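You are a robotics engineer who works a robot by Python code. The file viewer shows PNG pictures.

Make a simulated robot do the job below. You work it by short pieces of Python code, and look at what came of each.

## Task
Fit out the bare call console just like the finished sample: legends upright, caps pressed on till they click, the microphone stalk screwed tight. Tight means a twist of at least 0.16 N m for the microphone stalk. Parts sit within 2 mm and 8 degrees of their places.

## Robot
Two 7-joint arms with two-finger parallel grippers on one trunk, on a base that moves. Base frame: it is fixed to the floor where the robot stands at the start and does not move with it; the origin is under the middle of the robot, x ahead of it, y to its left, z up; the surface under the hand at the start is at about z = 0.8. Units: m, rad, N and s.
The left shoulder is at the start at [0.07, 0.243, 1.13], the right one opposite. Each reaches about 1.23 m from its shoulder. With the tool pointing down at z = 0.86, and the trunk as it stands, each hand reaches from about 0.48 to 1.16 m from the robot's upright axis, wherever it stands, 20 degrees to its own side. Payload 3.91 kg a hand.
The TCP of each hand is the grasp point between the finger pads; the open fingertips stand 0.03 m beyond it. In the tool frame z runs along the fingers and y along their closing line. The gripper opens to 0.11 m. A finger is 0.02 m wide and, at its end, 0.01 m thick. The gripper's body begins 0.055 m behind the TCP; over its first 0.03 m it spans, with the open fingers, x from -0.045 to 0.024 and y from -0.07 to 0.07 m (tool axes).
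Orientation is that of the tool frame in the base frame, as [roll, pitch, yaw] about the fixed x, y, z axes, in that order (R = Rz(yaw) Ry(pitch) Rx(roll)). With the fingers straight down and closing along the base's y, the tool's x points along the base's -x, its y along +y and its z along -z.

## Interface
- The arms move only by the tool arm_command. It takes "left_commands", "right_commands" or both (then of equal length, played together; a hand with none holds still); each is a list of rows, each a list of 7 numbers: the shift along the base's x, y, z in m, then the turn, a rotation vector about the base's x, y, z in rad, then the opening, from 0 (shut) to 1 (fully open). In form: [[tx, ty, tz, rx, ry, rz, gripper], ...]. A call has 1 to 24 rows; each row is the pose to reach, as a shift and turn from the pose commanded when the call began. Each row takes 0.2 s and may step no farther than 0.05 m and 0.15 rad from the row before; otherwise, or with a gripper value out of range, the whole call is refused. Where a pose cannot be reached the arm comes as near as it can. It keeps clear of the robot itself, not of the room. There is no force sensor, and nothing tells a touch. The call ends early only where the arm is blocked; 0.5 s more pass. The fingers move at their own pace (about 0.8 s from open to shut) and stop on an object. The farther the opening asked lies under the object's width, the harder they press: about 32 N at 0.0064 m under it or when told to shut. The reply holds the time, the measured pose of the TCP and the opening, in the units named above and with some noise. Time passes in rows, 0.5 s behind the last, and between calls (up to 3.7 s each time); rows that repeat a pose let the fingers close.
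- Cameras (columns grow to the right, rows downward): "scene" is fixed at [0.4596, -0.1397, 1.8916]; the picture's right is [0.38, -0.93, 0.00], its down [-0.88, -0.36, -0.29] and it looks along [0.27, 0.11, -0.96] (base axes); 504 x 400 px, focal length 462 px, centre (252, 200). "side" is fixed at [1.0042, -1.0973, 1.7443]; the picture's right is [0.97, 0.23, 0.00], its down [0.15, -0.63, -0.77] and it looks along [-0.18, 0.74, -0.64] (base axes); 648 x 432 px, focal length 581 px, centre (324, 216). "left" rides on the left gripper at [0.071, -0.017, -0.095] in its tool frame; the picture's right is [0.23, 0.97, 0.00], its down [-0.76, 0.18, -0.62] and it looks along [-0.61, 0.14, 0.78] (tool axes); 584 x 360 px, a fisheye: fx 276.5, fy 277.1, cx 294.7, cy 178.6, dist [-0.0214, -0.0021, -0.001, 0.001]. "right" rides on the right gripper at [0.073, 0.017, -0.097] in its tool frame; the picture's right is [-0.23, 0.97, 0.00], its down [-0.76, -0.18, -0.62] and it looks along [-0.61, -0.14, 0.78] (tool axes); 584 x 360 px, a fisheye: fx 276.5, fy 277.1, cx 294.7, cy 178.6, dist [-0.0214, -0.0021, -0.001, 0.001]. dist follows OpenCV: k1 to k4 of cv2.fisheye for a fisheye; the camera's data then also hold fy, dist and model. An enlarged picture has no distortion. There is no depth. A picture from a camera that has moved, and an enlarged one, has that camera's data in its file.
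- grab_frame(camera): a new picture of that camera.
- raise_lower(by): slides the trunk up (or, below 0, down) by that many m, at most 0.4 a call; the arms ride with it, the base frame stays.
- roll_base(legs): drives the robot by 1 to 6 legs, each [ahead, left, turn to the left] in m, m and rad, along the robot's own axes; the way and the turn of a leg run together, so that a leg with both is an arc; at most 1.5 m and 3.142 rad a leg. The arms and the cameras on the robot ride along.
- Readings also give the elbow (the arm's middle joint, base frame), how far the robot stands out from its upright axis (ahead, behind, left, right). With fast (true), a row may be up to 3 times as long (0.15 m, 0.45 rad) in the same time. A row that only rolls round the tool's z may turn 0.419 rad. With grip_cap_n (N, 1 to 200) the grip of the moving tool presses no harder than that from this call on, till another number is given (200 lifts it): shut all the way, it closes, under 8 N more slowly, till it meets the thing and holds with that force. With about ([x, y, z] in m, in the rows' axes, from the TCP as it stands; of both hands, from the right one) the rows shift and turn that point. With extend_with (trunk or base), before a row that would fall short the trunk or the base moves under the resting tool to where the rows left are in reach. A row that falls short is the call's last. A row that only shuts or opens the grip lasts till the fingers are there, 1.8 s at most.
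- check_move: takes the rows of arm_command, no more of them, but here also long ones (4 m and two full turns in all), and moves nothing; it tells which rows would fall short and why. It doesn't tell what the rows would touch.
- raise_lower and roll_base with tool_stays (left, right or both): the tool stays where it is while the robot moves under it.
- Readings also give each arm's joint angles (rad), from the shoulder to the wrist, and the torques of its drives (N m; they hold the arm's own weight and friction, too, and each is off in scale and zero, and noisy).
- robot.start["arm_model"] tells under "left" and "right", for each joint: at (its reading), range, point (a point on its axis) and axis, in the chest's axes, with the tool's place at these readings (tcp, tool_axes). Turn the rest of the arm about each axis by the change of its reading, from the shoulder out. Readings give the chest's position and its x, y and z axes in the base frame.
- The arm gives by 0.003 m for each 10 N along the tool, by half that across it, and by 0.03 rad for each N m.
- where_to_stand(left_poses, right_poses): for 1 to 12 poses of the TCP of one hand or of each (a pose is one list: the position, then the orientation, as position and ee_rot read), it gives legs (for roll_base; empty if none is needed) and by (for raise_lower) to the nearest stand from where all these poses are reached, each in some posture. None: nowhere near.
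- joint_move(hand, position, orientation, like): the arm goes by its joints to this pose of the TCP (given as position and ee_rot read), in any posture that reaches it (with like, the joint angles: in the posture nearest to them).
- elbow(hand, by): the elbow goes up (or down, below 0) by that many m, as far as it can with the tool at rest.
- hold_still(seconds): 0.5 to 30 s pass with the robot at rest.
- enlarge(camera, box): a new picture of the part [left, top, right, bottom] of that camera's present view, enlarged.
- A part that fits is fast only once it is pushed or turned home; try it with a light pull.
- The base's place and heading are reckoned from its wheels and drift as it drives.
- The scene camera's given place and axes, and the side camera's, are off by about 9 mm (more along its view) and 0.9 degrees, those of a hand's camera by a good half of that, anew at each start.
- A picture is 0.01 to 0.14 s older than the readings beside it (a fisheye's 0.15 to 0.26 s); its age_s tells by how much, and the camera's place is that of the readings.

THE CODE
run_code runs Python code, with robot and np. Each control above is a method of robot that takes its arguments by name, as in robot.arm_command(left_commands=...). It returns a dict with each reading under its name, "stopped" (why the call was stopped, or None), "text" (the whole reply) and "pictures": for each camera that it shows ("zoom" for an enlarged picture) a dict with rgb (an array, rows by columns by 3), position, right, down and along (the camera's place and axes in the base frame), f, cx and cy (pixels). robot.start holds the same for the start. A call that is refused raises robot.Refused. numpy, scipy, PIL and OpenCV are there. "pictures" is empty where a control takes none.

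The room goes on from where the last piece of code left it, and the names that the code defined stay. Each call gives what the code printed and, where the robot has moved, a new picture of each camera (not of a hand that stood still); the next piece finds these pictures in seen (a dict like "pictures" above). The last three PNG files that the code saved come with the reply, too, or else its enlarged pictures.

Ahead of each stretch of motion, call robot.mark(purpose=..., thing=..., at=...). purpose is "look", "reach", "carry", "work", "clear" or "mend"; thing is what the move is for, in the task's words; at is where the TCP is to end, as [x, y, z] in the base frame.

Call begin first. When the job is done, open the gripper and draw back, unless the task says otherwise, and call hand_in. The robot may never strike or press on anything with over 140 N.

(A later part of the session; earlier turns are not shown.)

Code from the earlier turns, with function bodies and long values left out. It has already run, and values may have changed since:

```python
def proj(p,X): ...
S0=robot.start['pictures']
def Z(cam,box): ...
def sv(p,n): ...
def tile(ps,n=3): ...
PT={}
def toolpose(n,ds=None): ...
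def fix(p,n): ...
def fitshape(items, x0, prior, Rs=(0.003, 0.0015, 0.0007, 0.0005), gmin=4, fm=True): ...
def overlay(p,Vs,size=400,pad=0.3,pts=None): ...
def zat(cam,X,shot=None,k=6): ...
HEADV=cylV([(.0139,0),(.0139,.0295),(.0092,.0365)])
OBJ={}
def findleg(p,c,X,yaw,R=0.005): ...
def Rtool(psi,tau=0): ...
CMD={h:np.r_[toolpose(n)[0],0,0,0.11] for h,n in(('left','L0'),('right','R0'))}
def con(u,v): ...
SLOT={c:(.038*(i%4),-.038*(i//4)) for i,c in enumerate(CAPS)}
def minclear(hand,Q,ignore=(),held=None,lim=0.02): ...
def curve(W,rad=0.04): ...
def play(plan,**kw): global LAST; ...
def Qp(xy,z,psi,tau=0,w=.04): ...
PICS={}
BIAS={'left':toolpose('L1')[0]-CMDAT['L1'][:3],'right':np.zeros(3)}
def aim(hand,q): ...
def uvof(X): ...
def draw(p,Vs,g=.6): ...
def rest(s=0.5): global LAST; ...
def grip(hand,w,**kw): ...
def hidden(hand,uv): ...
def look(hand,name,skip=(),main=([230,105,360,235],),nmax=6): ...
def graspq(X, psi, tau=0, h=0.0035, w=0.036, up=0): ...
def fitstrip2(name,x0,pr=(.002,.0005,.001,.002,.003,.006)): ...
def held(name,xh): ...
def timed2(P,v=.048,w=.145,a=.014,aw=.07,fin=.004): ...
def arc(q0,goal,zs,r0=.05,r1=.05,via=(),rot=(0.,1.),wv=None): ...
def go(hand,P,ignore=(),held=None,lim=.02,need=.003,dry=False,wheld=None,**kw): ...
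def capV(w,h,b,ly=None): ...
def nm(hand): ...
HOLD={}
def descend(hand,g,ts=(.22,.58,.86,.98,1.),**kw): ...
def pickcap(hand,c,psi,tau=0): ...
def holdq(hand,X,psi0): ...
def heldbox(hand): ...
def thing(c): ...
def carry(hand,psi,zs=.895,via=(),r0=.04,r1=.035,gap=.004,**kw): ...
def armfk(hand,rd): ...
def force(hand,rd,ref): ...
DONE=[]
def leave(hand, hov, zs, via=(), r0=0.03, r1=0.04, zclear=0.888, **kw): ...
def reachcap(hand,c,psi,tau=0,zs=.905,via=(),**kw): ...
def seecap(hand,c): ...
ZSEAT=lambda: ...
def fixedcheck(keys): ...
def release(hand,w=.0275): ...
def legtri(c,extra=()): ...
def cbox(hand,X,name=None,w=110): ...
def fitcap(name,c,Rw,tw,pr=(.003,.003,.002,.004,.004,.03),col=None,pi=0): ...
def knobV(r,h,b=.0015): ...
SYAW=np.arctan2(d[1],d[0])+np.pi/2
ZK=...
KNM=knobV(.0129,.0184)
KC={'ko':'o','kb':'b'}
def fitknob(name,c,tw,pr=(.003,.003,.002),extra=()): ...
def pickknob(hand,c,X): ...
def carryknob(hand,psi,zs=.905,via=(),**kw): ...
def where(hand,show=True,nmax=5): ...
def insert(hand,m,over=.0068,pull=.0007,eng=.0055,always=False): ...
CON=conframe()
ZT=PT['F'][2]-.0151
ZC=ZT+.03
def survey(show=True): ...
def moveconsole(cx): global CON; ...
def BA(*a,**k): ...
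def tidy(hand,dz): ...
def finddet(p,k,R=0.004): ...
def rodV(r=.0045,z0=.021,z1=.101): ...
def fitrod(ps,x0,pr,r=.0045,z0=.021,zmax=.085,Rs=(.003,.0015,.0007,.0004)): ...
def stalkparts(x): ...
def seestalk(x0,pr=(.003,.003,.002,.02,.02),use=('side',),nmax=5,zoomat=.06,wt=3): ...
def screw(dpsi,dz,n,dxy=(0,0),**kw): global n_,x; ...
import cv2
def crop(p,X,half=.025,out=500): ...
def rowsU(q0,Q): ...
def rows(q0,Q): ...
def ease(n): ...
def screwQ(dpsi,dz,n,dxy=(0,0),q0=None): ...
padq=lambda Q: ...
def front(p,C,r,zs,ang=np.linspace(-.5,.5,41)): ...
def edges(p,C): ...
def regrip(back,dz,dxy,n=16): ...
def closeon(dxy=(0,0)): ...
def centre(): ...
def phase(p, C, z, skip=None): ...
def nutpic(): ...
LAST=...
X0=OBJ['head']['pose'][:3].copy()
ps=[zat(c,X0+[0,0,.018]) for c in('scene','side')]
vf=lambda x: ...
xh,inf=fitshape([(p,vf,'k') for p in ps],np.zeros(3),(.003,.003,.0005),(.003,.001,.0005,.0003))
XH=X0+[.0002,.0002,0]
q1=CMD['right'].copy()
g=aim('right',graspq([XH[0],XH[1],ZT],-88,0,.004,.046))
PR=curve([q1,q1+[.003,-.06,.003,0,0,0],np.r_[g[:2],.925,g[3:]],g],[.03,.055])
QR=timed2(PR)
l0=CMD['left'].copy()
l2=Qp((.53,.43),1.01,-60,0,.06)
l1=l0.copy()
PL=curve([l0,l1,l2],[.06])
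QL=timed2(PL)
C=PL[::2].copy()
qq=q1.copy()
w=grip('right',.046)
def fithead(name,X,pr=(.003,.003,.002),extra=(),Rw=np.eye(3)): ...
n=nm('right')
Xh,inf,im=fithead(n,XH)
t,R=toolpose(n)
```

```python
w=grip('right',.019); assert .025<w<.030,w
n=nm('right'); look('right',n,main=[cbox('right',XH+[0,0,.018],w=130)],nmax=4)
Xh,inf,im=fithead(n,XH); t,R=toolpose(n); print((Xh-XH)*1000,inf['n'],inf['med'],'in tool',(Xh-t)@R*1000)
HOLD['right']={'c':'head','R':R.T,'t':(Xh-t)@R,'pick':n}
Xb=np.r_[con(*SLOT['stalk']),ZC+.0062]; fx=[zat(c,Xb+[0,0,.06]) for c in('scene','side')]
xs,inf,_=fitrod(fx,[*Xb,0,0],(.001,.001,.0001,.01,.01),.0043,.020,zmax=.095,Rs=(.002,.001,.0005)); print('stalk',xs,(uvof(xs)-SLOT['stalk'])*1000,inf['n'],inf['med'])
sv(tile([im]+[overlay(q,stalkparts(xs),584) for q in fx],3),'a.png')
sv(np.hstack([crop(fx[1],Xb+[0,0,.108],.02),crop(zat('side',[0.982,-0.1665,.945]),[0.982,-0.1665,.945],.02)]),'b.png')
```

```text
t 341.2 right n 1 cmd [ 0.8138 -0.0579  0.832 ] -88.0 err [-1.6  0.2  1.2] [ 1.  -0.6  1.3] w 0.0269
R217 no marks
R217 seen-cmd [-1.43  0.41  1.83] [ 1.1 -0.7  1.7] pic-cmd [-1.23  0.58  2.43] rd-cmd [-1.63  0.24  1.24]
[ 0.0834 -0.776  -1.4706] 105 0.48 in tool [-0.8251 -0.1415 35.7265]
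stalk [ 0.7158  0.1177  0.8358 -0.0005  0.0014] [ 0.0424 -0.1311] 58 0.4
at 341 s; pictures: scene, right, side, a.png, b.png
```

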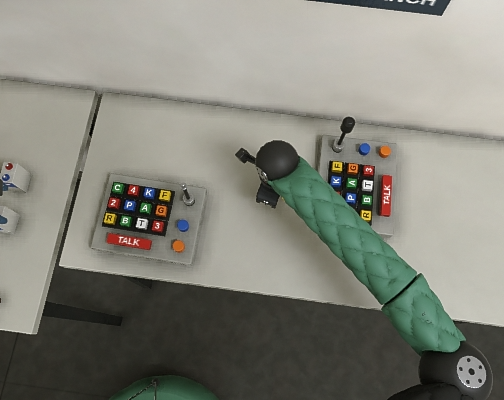

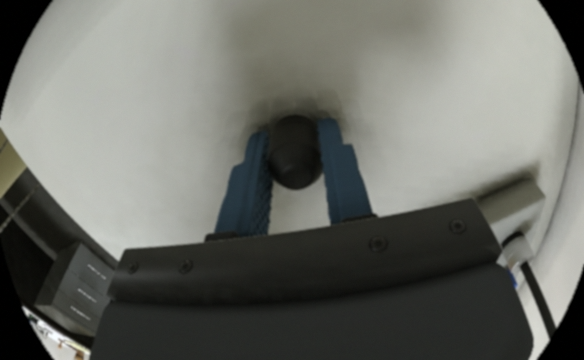

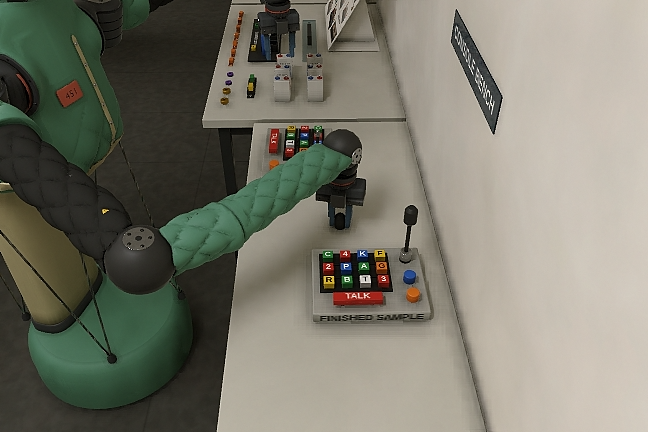

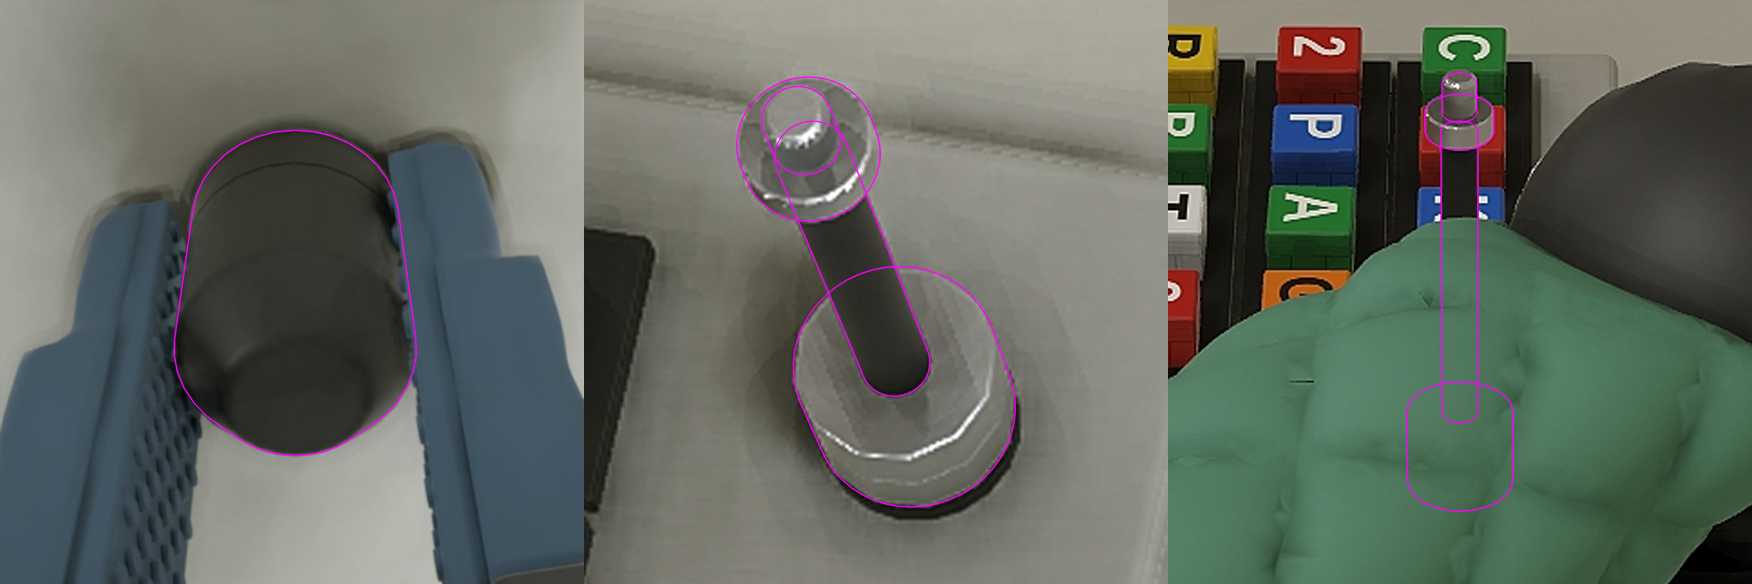

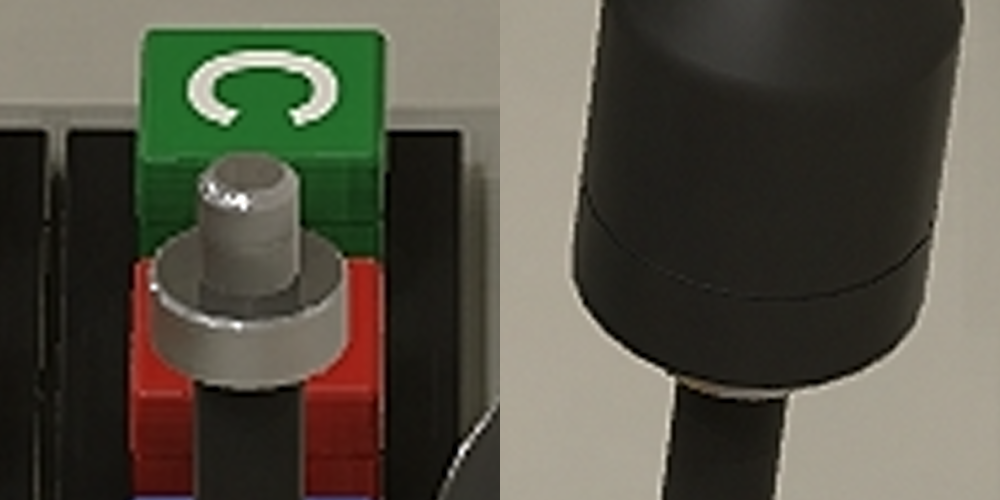

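```python
Xh,inf,im=fithead(n,XH,(.003,.003,.0003)); print((Xh-XH)*1000,inf['med'],'in tool',(Xh-t)@R*1000)
HOLD['right']['t']=(Xh-t)@R; H=HOLD['right']
TIP=np.r_[xs[:2]+.11*np.array([xs[4],-xs[3]]),.9498]; ZH=ZT+.1424; print(TIP,ZH)
q=CMD['right'].copy(); q[:3]=TIP+[0,0,.005]-Rtool(q[3],0)@H['t']; hov=aim('right',q)
robot.mark(purpose='carry',thing='microphone head',at=(q[:3]-[0,0,.013]).tolist())
q0=CMD['right'].copy()
P=curve([q0,q0+[0,0,.10,0,0,0],np.r_[hov[:2]+[.03,-.055],hov[2]+.028,hov[3:]],hov+[0,0,.028,0,0,0],hov],[.07,.03,.022])
go('right',P,ignore=('head',),held=(-.014,.014,-.014,.014,H['t'][2]-.0365,H['t'][2]),wheld=.0275,need=.002)
rest(.5)
def wherehead(nmax=5):
    hand='right'; H=HOLD[hand]; q=CMD[hand]; X=q[:3]+BIAS[hand]+Rtool(q[3],q[4])@H['t']; n=nm(hand)
    look(hand,n,main=[cbox(hand,X+[0,0,.004],w=140)],nmax=nmax); t,R=toolpose(n); Rw=R@H['R']; tw=t+R@H['t']
    s=zat('side',X); t2,inf,_=fithead(n,tw,(.002,.002,.002),extra=(s,s),Rw=Rw)
    print('by tool: off',np.round((tw-TIP)[:2]*1000,2),'above seat',round((tw[2]-ZH)*1000,2),'| by both cams: off',np.round((t2-TIP)[:2]*1000,2),'above seat',round((t2[2]-ZH)*1000,2),'tilt',np.round(Rw[:2,2]*1000,1),inf['n'],inf['med'])
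    Vs=[HEADV@Rw.T+t2]+stalkparts(xs); sv(tile([draw(fix(PICS[n][0],n),Vs,.8),overlay(s,Vs,584)],2),'a.png'); sv(np.hstack([crop(s,t2+[0,0,.01],.03,584),cv2.resize(np.ascontiguousarray(PICS[n][0]['rgb']),(584,584))]),'b.png')
    return {'n':n,'tw':tw,'t2':t2,'s':s}
m=wherehead()
```

```text
[ 0.083  -0.7747 -1.4684] 0.48 in tool [-0.8237 -0.1419 35.7243]
[0.716  0.1178 0.9498] 0.9419647385053743
rows 12 {} {'stalk': (4.0, 'held', 68)}
t 343.9 right n 12 cmd [0.7177 0.1182 0.9889] -88.0 err [-0.6 -0.8  3.7] [ 1.  -0.6  1.3] w 0.0269
t 344.4 chest [0.0095, 0.0037, 1.1296] [0.0084, 0.0039, 1.0]
R218 marks F@ T@ B@ TALK@ G@ 3@ ko@ kb@ | bad [] rms 1.58
R218 seen-cmd [-1.83 -0.84  2.47] [-0.1  0.1 -0.3] pic-cmd [-2.08 -1.83  4.52] rd-cmd [-0.51 -1.    3.88]
by tool: off [-0.23 -1.25] above seat 13.7 | by both cams: off [-0.11 -0.4 ] above seat 15.17 tilt [0.8 1.2] 178 0.54
at 344 s; pictures: scene, right, side, a.png, b.png
```

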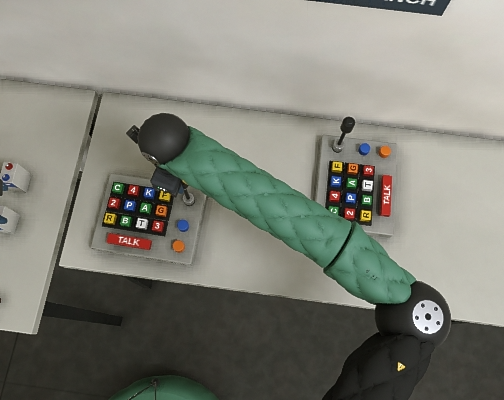

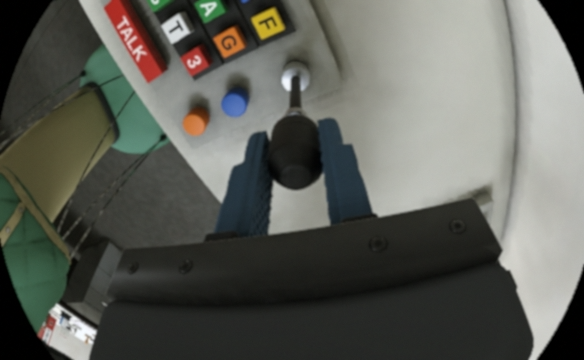

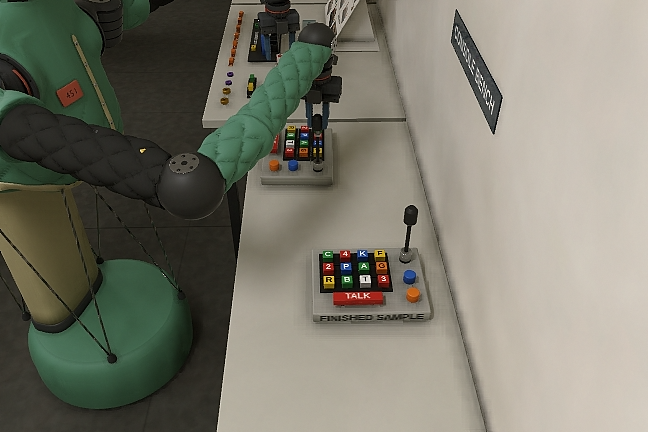

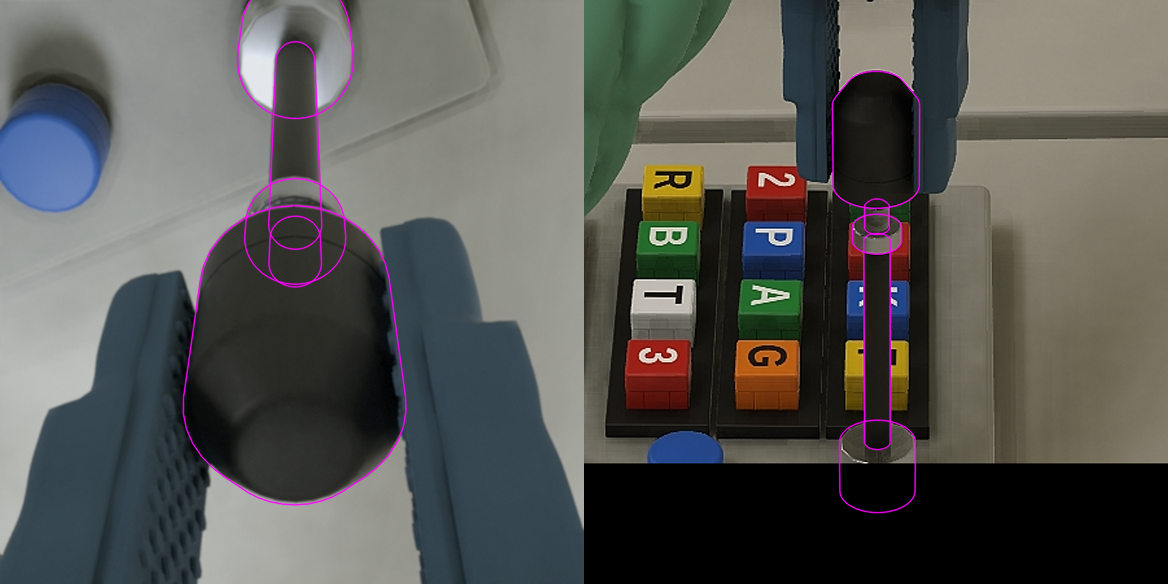

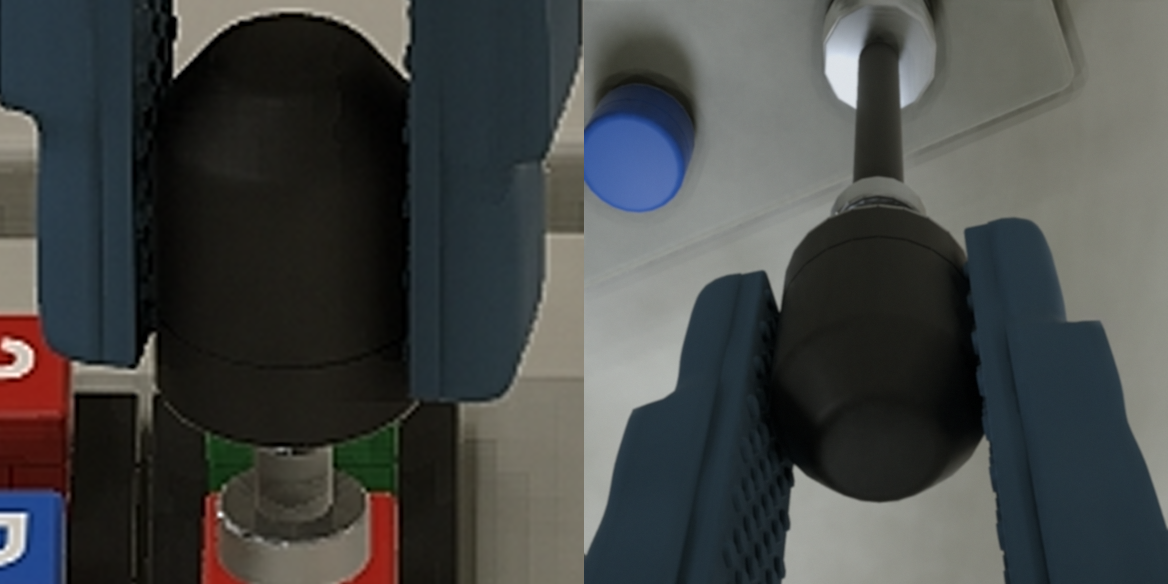

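```python
t,R=toolpose(m['n']); H['t']=(m['t2']-t)@R; print(H['t']*1000)
seat=CMD['right'].copy(); seat[2]-=(m['t2'][2]-ZH)-.0008; seat[1]-=.0001
robot.mark(purpose='work',thing='microphone head',at=(seat[:3]+BIAS['right']).tolist())
ref=dict(LAST)
descend('right',seat+[0,0,.0035,0,0,0],ts=(.25,.55,.75,.9,1.)); print(force('right',LAST,ref)); m1=wherehead(3)
```

```text
[ 0.0125  0.0078 34.2587]
t 345.6 right n 5 cmd [0.7177 0.1181 0.9781] -88.0 err [-1.7  1.1  4.5] [-3.1  3.5  2.3] w 0.0269
[-1.3 -0.3  7.4]
R219 marks F@ T@ B@ TALK@ G@ 3@ ko@ kb@ | bad [] rms 1.48
R219 seen-cmd [-1.54  0.15  4.03] [-4.8  3.8 -0.4] pic-cmd [-1.7   0.98  5.76] rd-cmd [-1.71  1.1   4.55]
by tool: off [0.05 0.33] above seat 5.86 | by both cams: off [0.03 0.26] above seat 5.68 tilt [4.6 6. ] 179 0.62
at 346 s; pictures: scene, right, side, a.png, b.png
```

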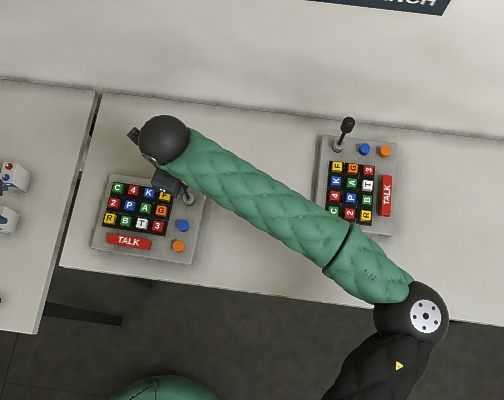

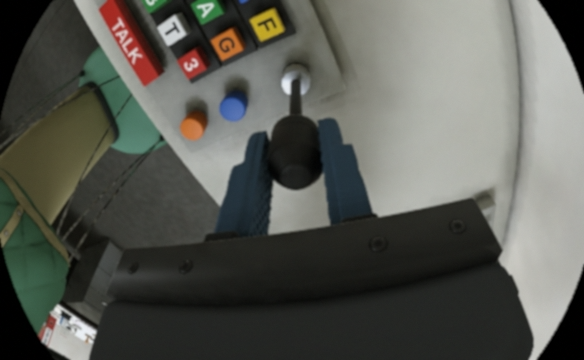

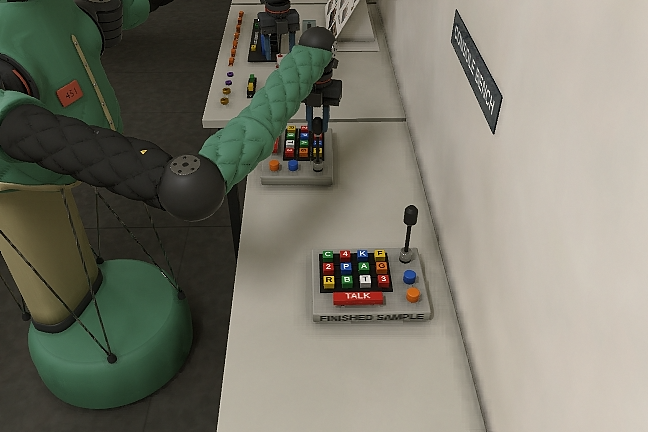

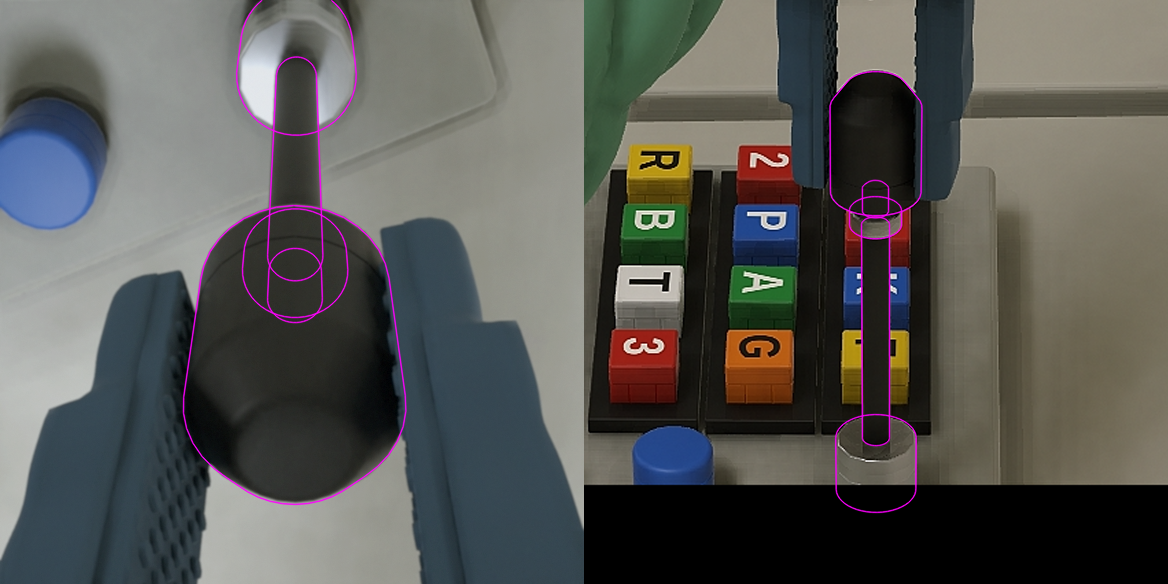

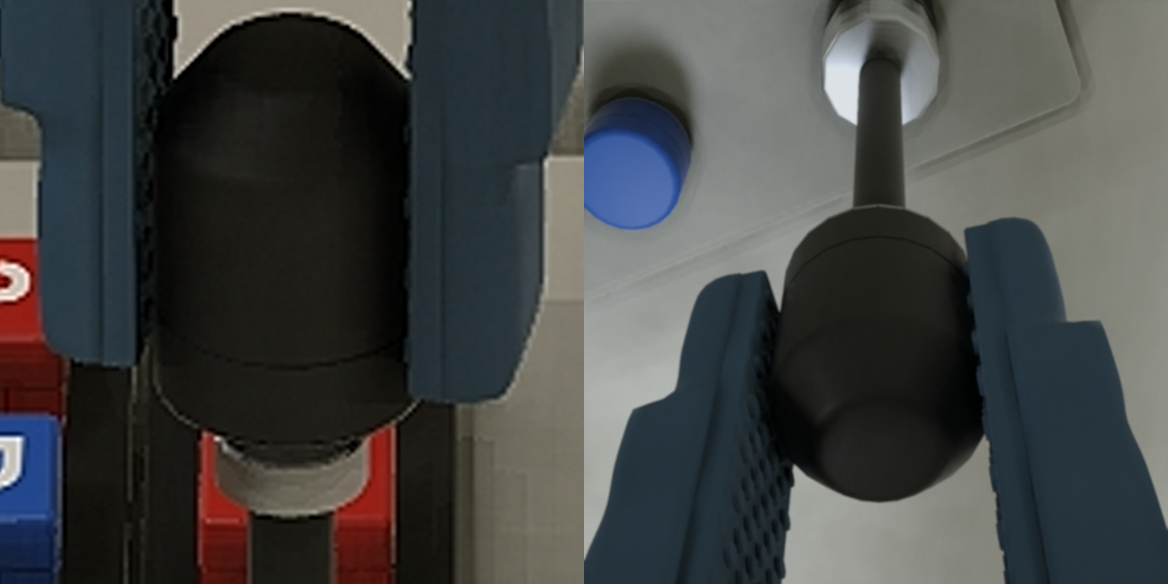

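```python
seat[2]=ZH+H['t'][2]-.002; print(seat)
descend('right',seat-[0,0,.007,0,0,0],ts=(.3,.6,.88,1.)); print(force('right',LAST,ref)); m2=wherehead(3)
```

```text
[ 0.7177  0.1181  0.9742 -1.5359  0.      0.019 ]
t 346.6 right n 4 cmd [0.7177 0.1181 0.9672] -88.0 err [-1.7 -0.2  9.4] [-2.9 -2.7  1.3] w 0.0269
[-1.1 -3.7 18.9]
R220 marks F@ T@ G@ A@ 3@ ko@ kb@ | bad [] rms 1.67
R220 seen-cmd [-1.86  0.05  8.86] [-5.1  0.6 -1.5] pic-cmd [-1.14 -0.7  10.77] rd-cmd [-1.71 -0.2   9.38]
by tool: off [-0.16  0.22] above seat -0.14 | by both cams: off [-0.17  0.16] above seat -0.28 tilt [1.3 6.2] 179 0.52
at 347 s; pictures: scene, right, side, a.png, b.png
```

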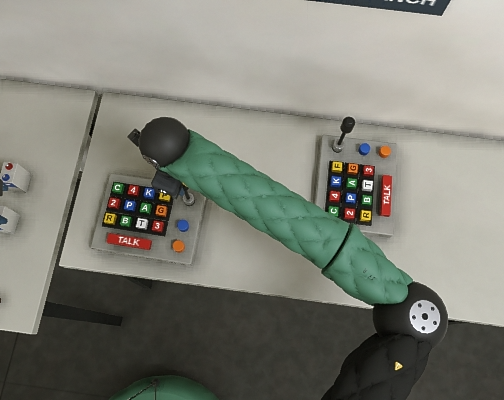

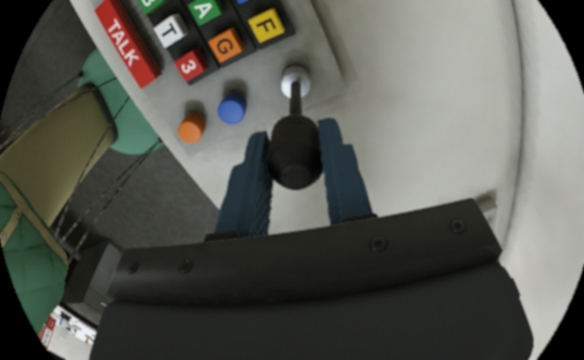

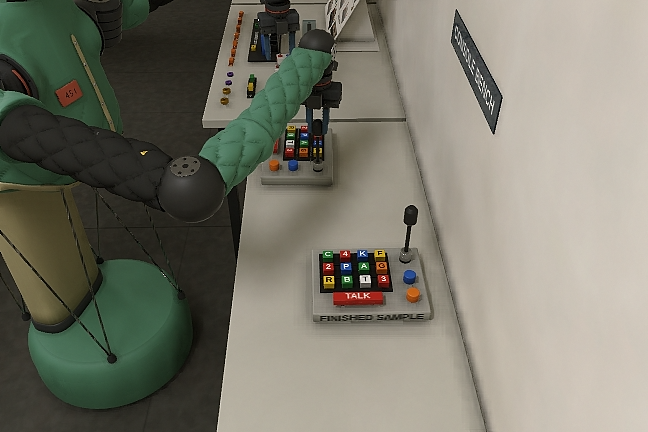

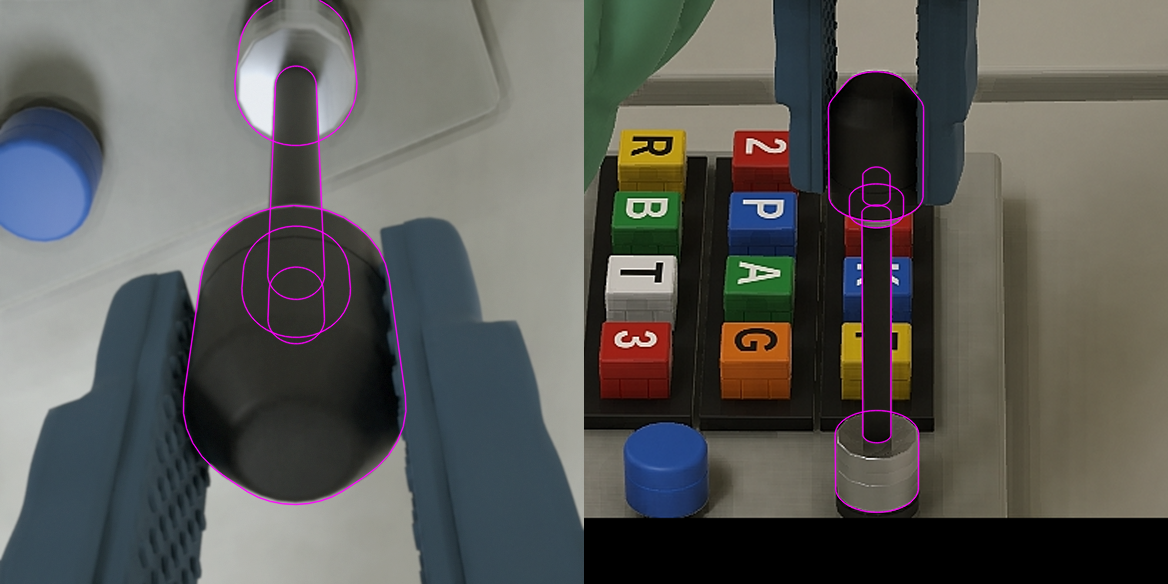

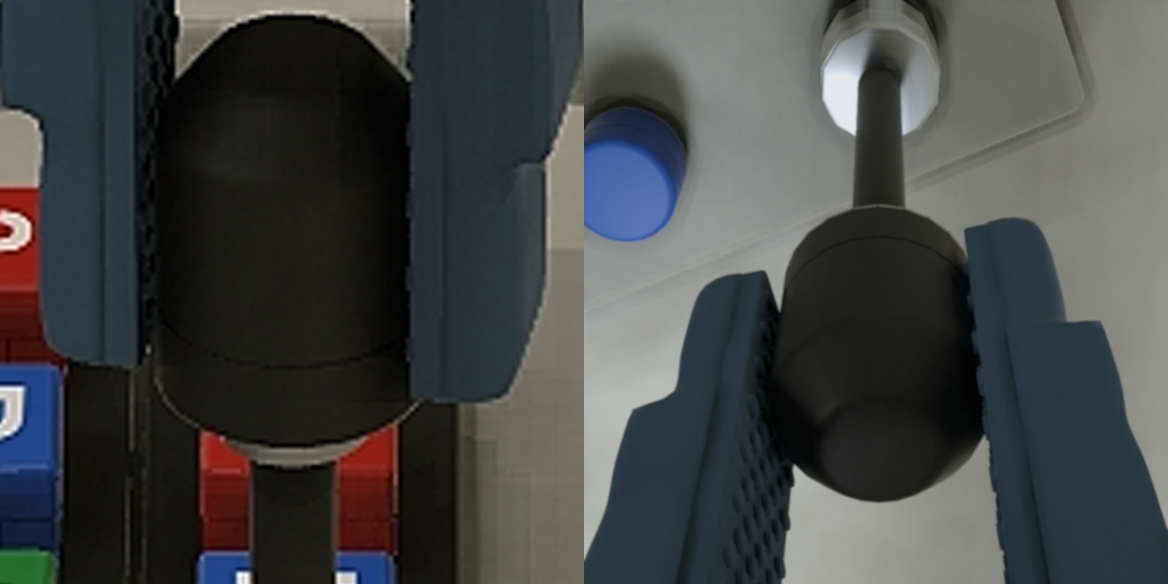

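```python
up=seat.copy(); up[2]=toolpose(m2['n'])[0][2]-.0016+.0014; print(up)
descend('right',up,ts=(.45,.85,1.)); rest(.5); print(force('right',LAST,ref)); m3=wherehead(3); cx,za,zb=survey(False)
```

```text
[ 0.7177  0.1181  0.9759 -1.5359  0.      0.019 ]
t 347.5 right n 3 cmd [0.7177 0.1181 0.9759] -88.0 err [-1.8 -0.2  0.8] [-3.   0.5  0.3] w 0.0269
t 348.0 chest [0.0098, 0.0039, 1.1277] [0.0089, 0.0037, 1.0]
[ 1.7 -1.5 -0.5]
R221 marks F@ T@ G@ A@ 3@ ko@ kb@ | bad [] rms 1.59
R221 seen-cmd [-1.85  0.05  0.12] [-4.5  1.7 -1.5] pic-cmd [-1.23 -0.78  2.11] rd-cmd [-1.91 -0.3   0.82]
by tool: off [-0.19  0.23] above seat -0.22 | by both cams: off [-0.18  0.21] above seat -0.28 tilt [2.4 5.7] 179 0.49
console shift mm [-0.0938  0.0093] deg 0.02045989879540514 rms 0.08738019362547064
at 348 s; pictures: scene, side, a.png, b.png
```

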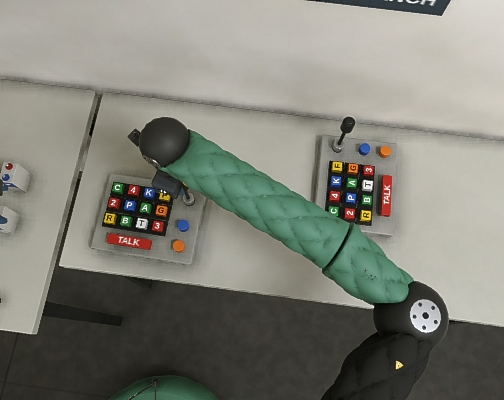

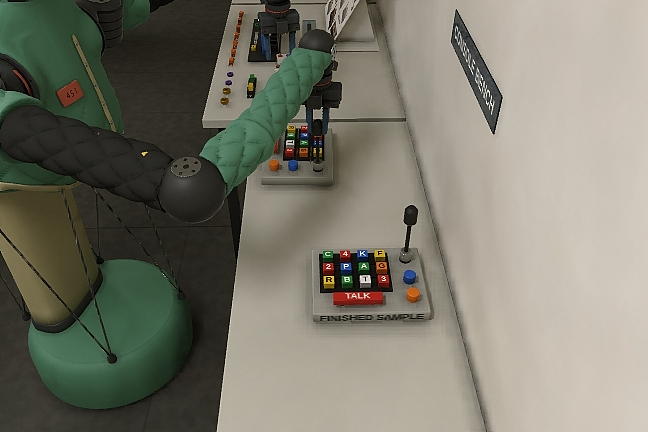

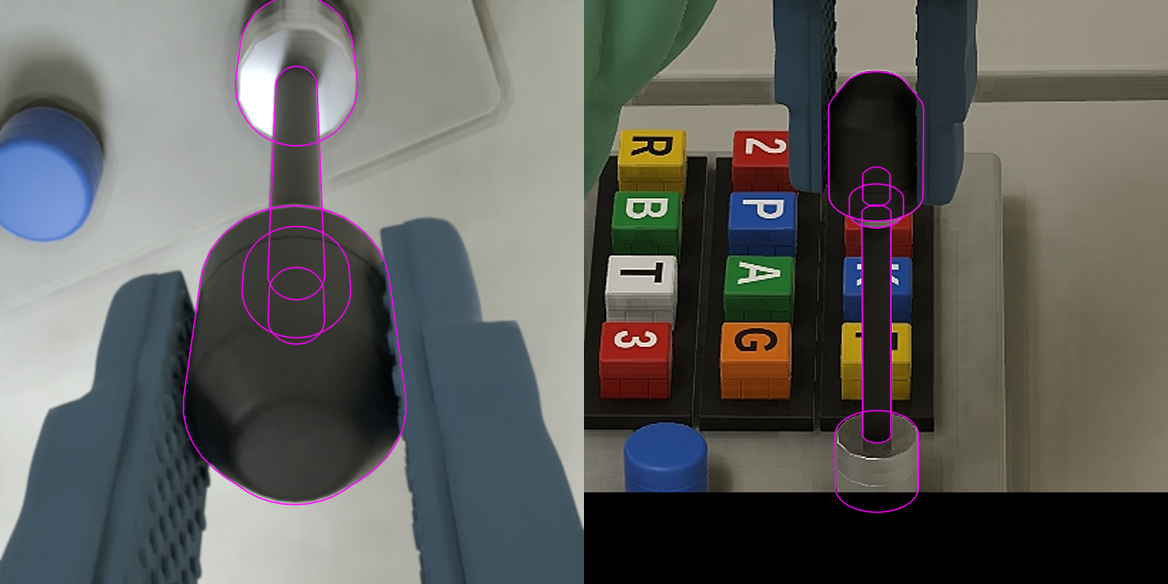

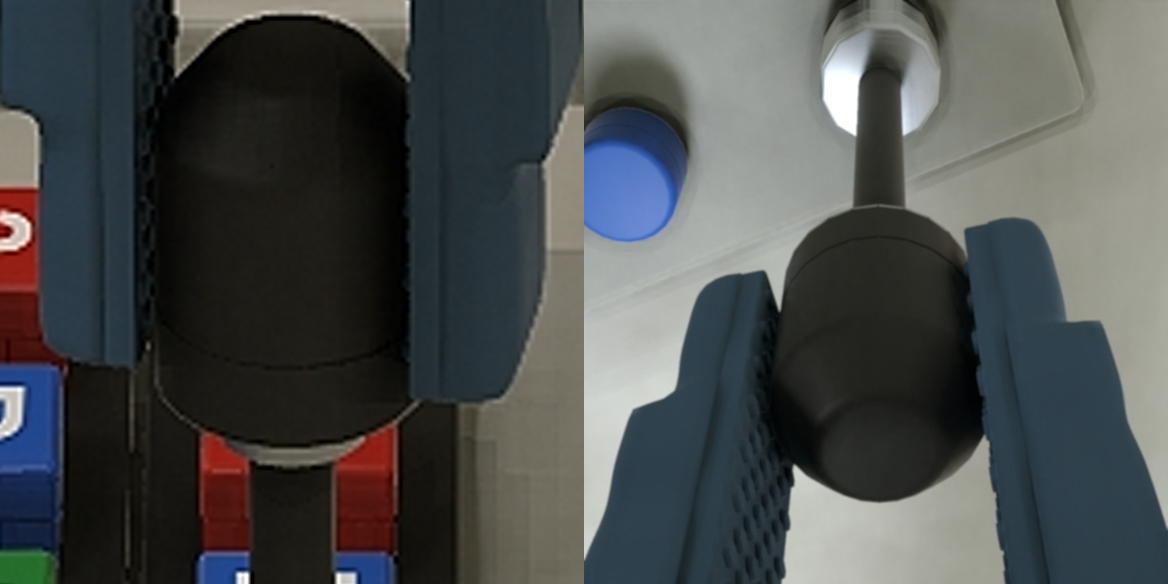

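```python
goal=Qp((.58,-.12),1.05,-70,0,.07)
robot.mark(purpose='clear',thing='microphone head',at=goal[:3].tolist())
w=grip('right',.046); assert w>.043,w
HOLD.pop('right'); DONE.append('head'); OBJ['head']['pose']=np.array([*TIP[:2],ZH,0])
q0=CMD['right'].copy(); P=curve([q0,q0+[0,0,.068,0,0,0],goal],[.035])
go('right',P,need=.004)
rest(.5); cx,za,zb=survey(True)
```

```text
t 348.7 right n 1 cmd [0.7177 0.1181 0.9759] -88.0 err [-2.4  0.3  2.8] [-3.  -0.7  0.3] w 0.0457
rows 12 {} {'head': (9.0, 'finger', 0), 'stalk': (15.9, 'tip', 0)}
t 351.3 right n 12 cmd [ 0.58 -0.12  1.05] -70.0 err [-2.1 -2.1  1.1] [3.  0.5 2.1] w 0.07
t 351.8 chest [0.0085, 0.0022, 1.1343] [0.0073, 0.0019, 1.0]
2 dz -0.1 duv [0.1  0.01]
T dz -0.06 duv [ 0.15 -0.05]
B dz -0.07 duv [-0.13 -0.18]
TALK dz -0.07 duv [ 0.04 -0.05]
P dz -0.06 duv [-0.08 -0.06]
G dz -0.09 duv [ 0.05 -0.04]
R dz -0.17 duv [-0.09 -0.1 ]
A dz -0.09 duv [-0.13 -0.16]
3 dz -0.07 duv [0.06 0.04]
console shift mm [-0.0951  0.0107] deg 0.023986817644502466 rms 0.08262892574259802
at 352 s; pictures: scene, right, side, 1230_zoom.png, 1231_zoom.png
```

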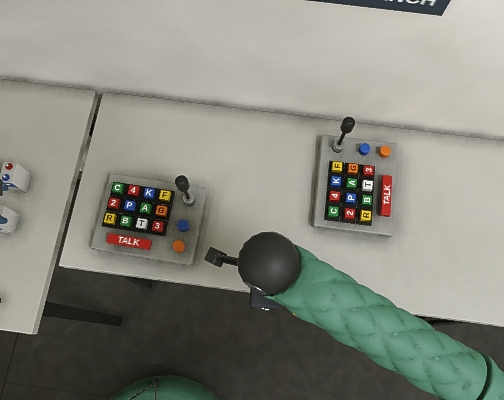

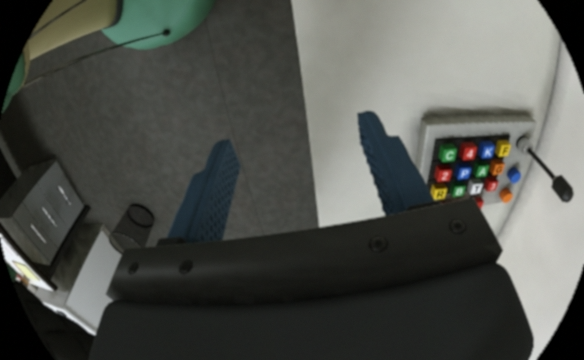

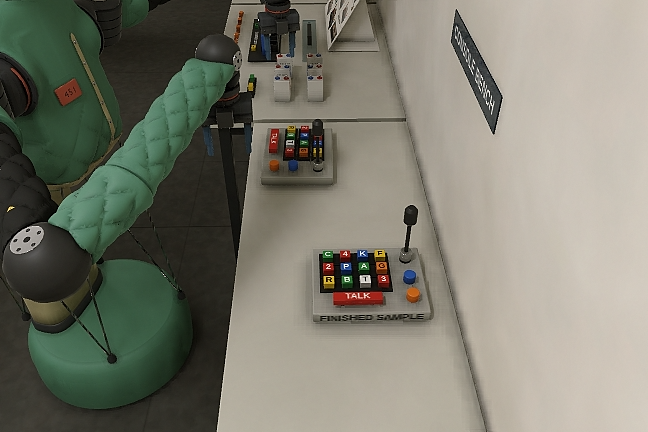

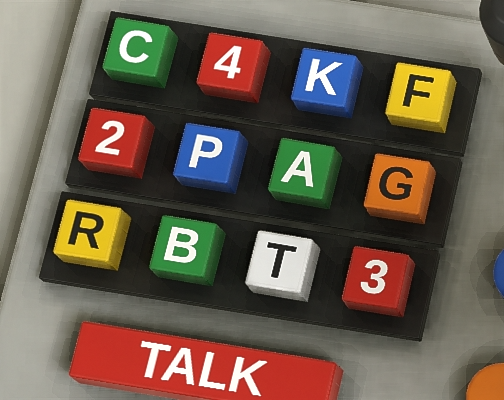

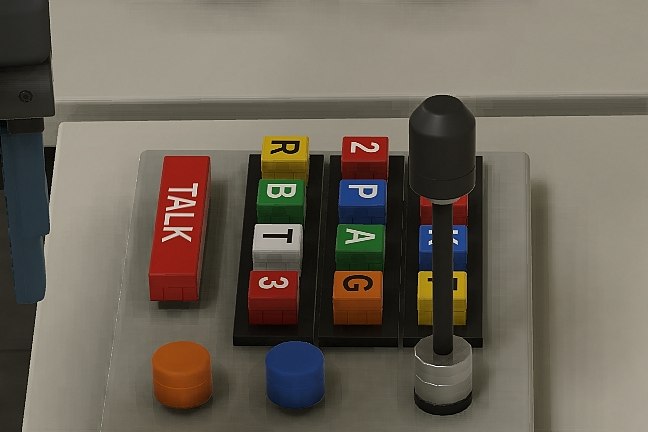

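```python
def rect(p,o,yaw,z):
    U,V=np.meshgrid(np.linspace(-.05,.23,760),np.linspace(.08,-.17,680)); X=o[:2]+U[...,None]*[np.sin(yaw),-np.cos(yaw)]+V[...,None]*[np.cos(yaw),np.sin(yaw)]
    uv=proj(p,np.c_[X.reshape(-1,2),np.full(U.size,z)]).reshape(*U.shape,2).astype(np.float32); return cv2.remap(np.ascontiguousarray(p['rgb']),uv[...,0],uv[...,1],cv2.INTER_CUBIC)
pa=fix(Z('scene',[80,155,225,270]),'scene'); pb=fix(Z('scene',[280,110,445,241]),'scene')
sv(np.hstack([rect(pa,CON,CON[2],PT['sF'][2]),rect(pb,PT['sC'],SYAW,PT['sF'][2])]),'a.png')
def sam(u,v): return PT['sC'][:2]+u*np.array([np.sin(SYAW),-np.cos(SYAW)])+v*np.array([np.cos(SYAW),np.sin(SYAW)])
for name,fn in(('mine',con),('sample',sam)):
    X=np.r_[fn(*SLOT['head']),ZH]; ps=[zat(c,X+[0,0,.018]) for c in('scene','side')]
    d,inf=fitshape([(p,lambda x:HEADV+X+x,'k') for p in ps],np.zeros(3),(.003,.003,.003),(.002,.001,.0005,.0003)); print(name,'head',np.round(d*1000,2),inf['med'])
    for c in('kb','ko'):
        X=np.r_[fn(*SLOT[c]),ZK]; ps=[zat(k,X) for k in('scene','side')]
        d,inf=fitshape([(p,lambda x:KNM+X+x,KC[c]) for p in ps],np.zeros(3),(.003,.003,.003),(.002,.001,.0005,.0003)); print(name,c,np.round(d*1000,2),inf['med'])
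nutpic()
for c in 'C4KF':
    Y,s=findleg(za,c,PT[c+'@'],CON[2],.004); print(c,round(s,2),np.round((uvof(Y)-SLOT[c])*1000,2))
# anything else changed since the start?
ims=[]
for c in('scene','side'):
    ims.append(cv2.resize(np.hstack([S0[c]['rgb'],robot.grab_frame(camera=c)['pictures'][c]['rgb']]),None,fx=1400/(2*S0[c]['rgb'].shape[1]),fy=1400/(2*S0[c]['rgb'].shape[1])))
sv(np.vstack([i[:,:1399] for i in ims]),'b.png')
```

```text
mine head [-0.07  0.04 -0.14] 0.4
mine kb [-0.03 -0.1  -0.15] 0.2
mine ko [ 0.27 -0.01 -0.33] 0.12
sample head [-0.14 -0.01  0.09] 0.18
sample kb [-0.11 -0.06 -0.05] 0.23
sample ko [-0.09 -0.11 -0.04] 0.13
side phase [-9.84  1.88  0.04  0.26 12.58] edges [-0.05  6.3   6.35 16.2  26.35]
C 0.99 [ 0.17 -0.09]
4 0.99 [-0.09 -0.02]
K 0.99 [-0.   -0.19]
F 0.99 [-0.11 -0.12]
at 352 s; pictures: a.png, b.png
```

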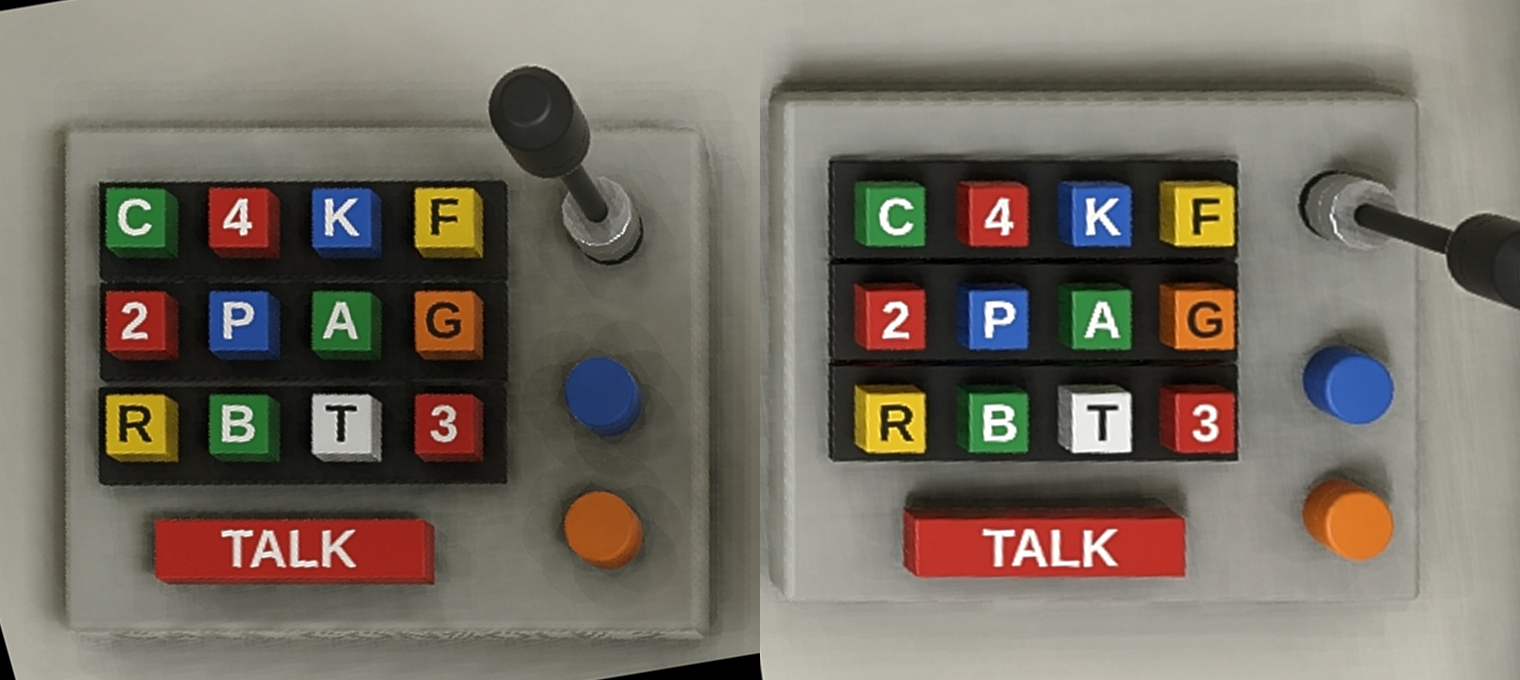

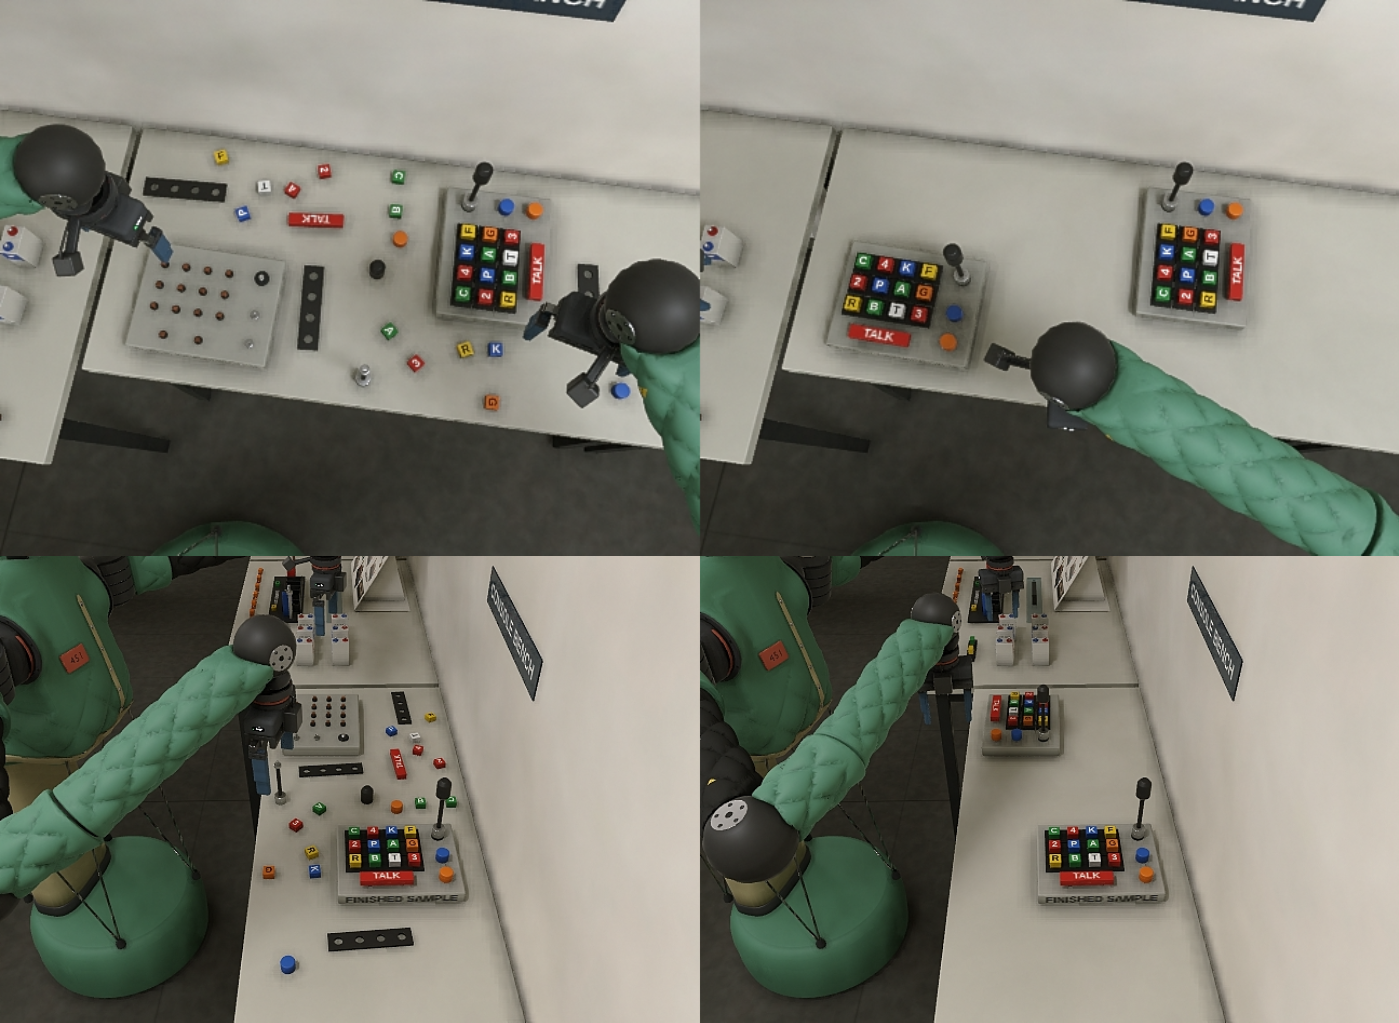

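Request:
hand_in()

```text
Handed in.
```

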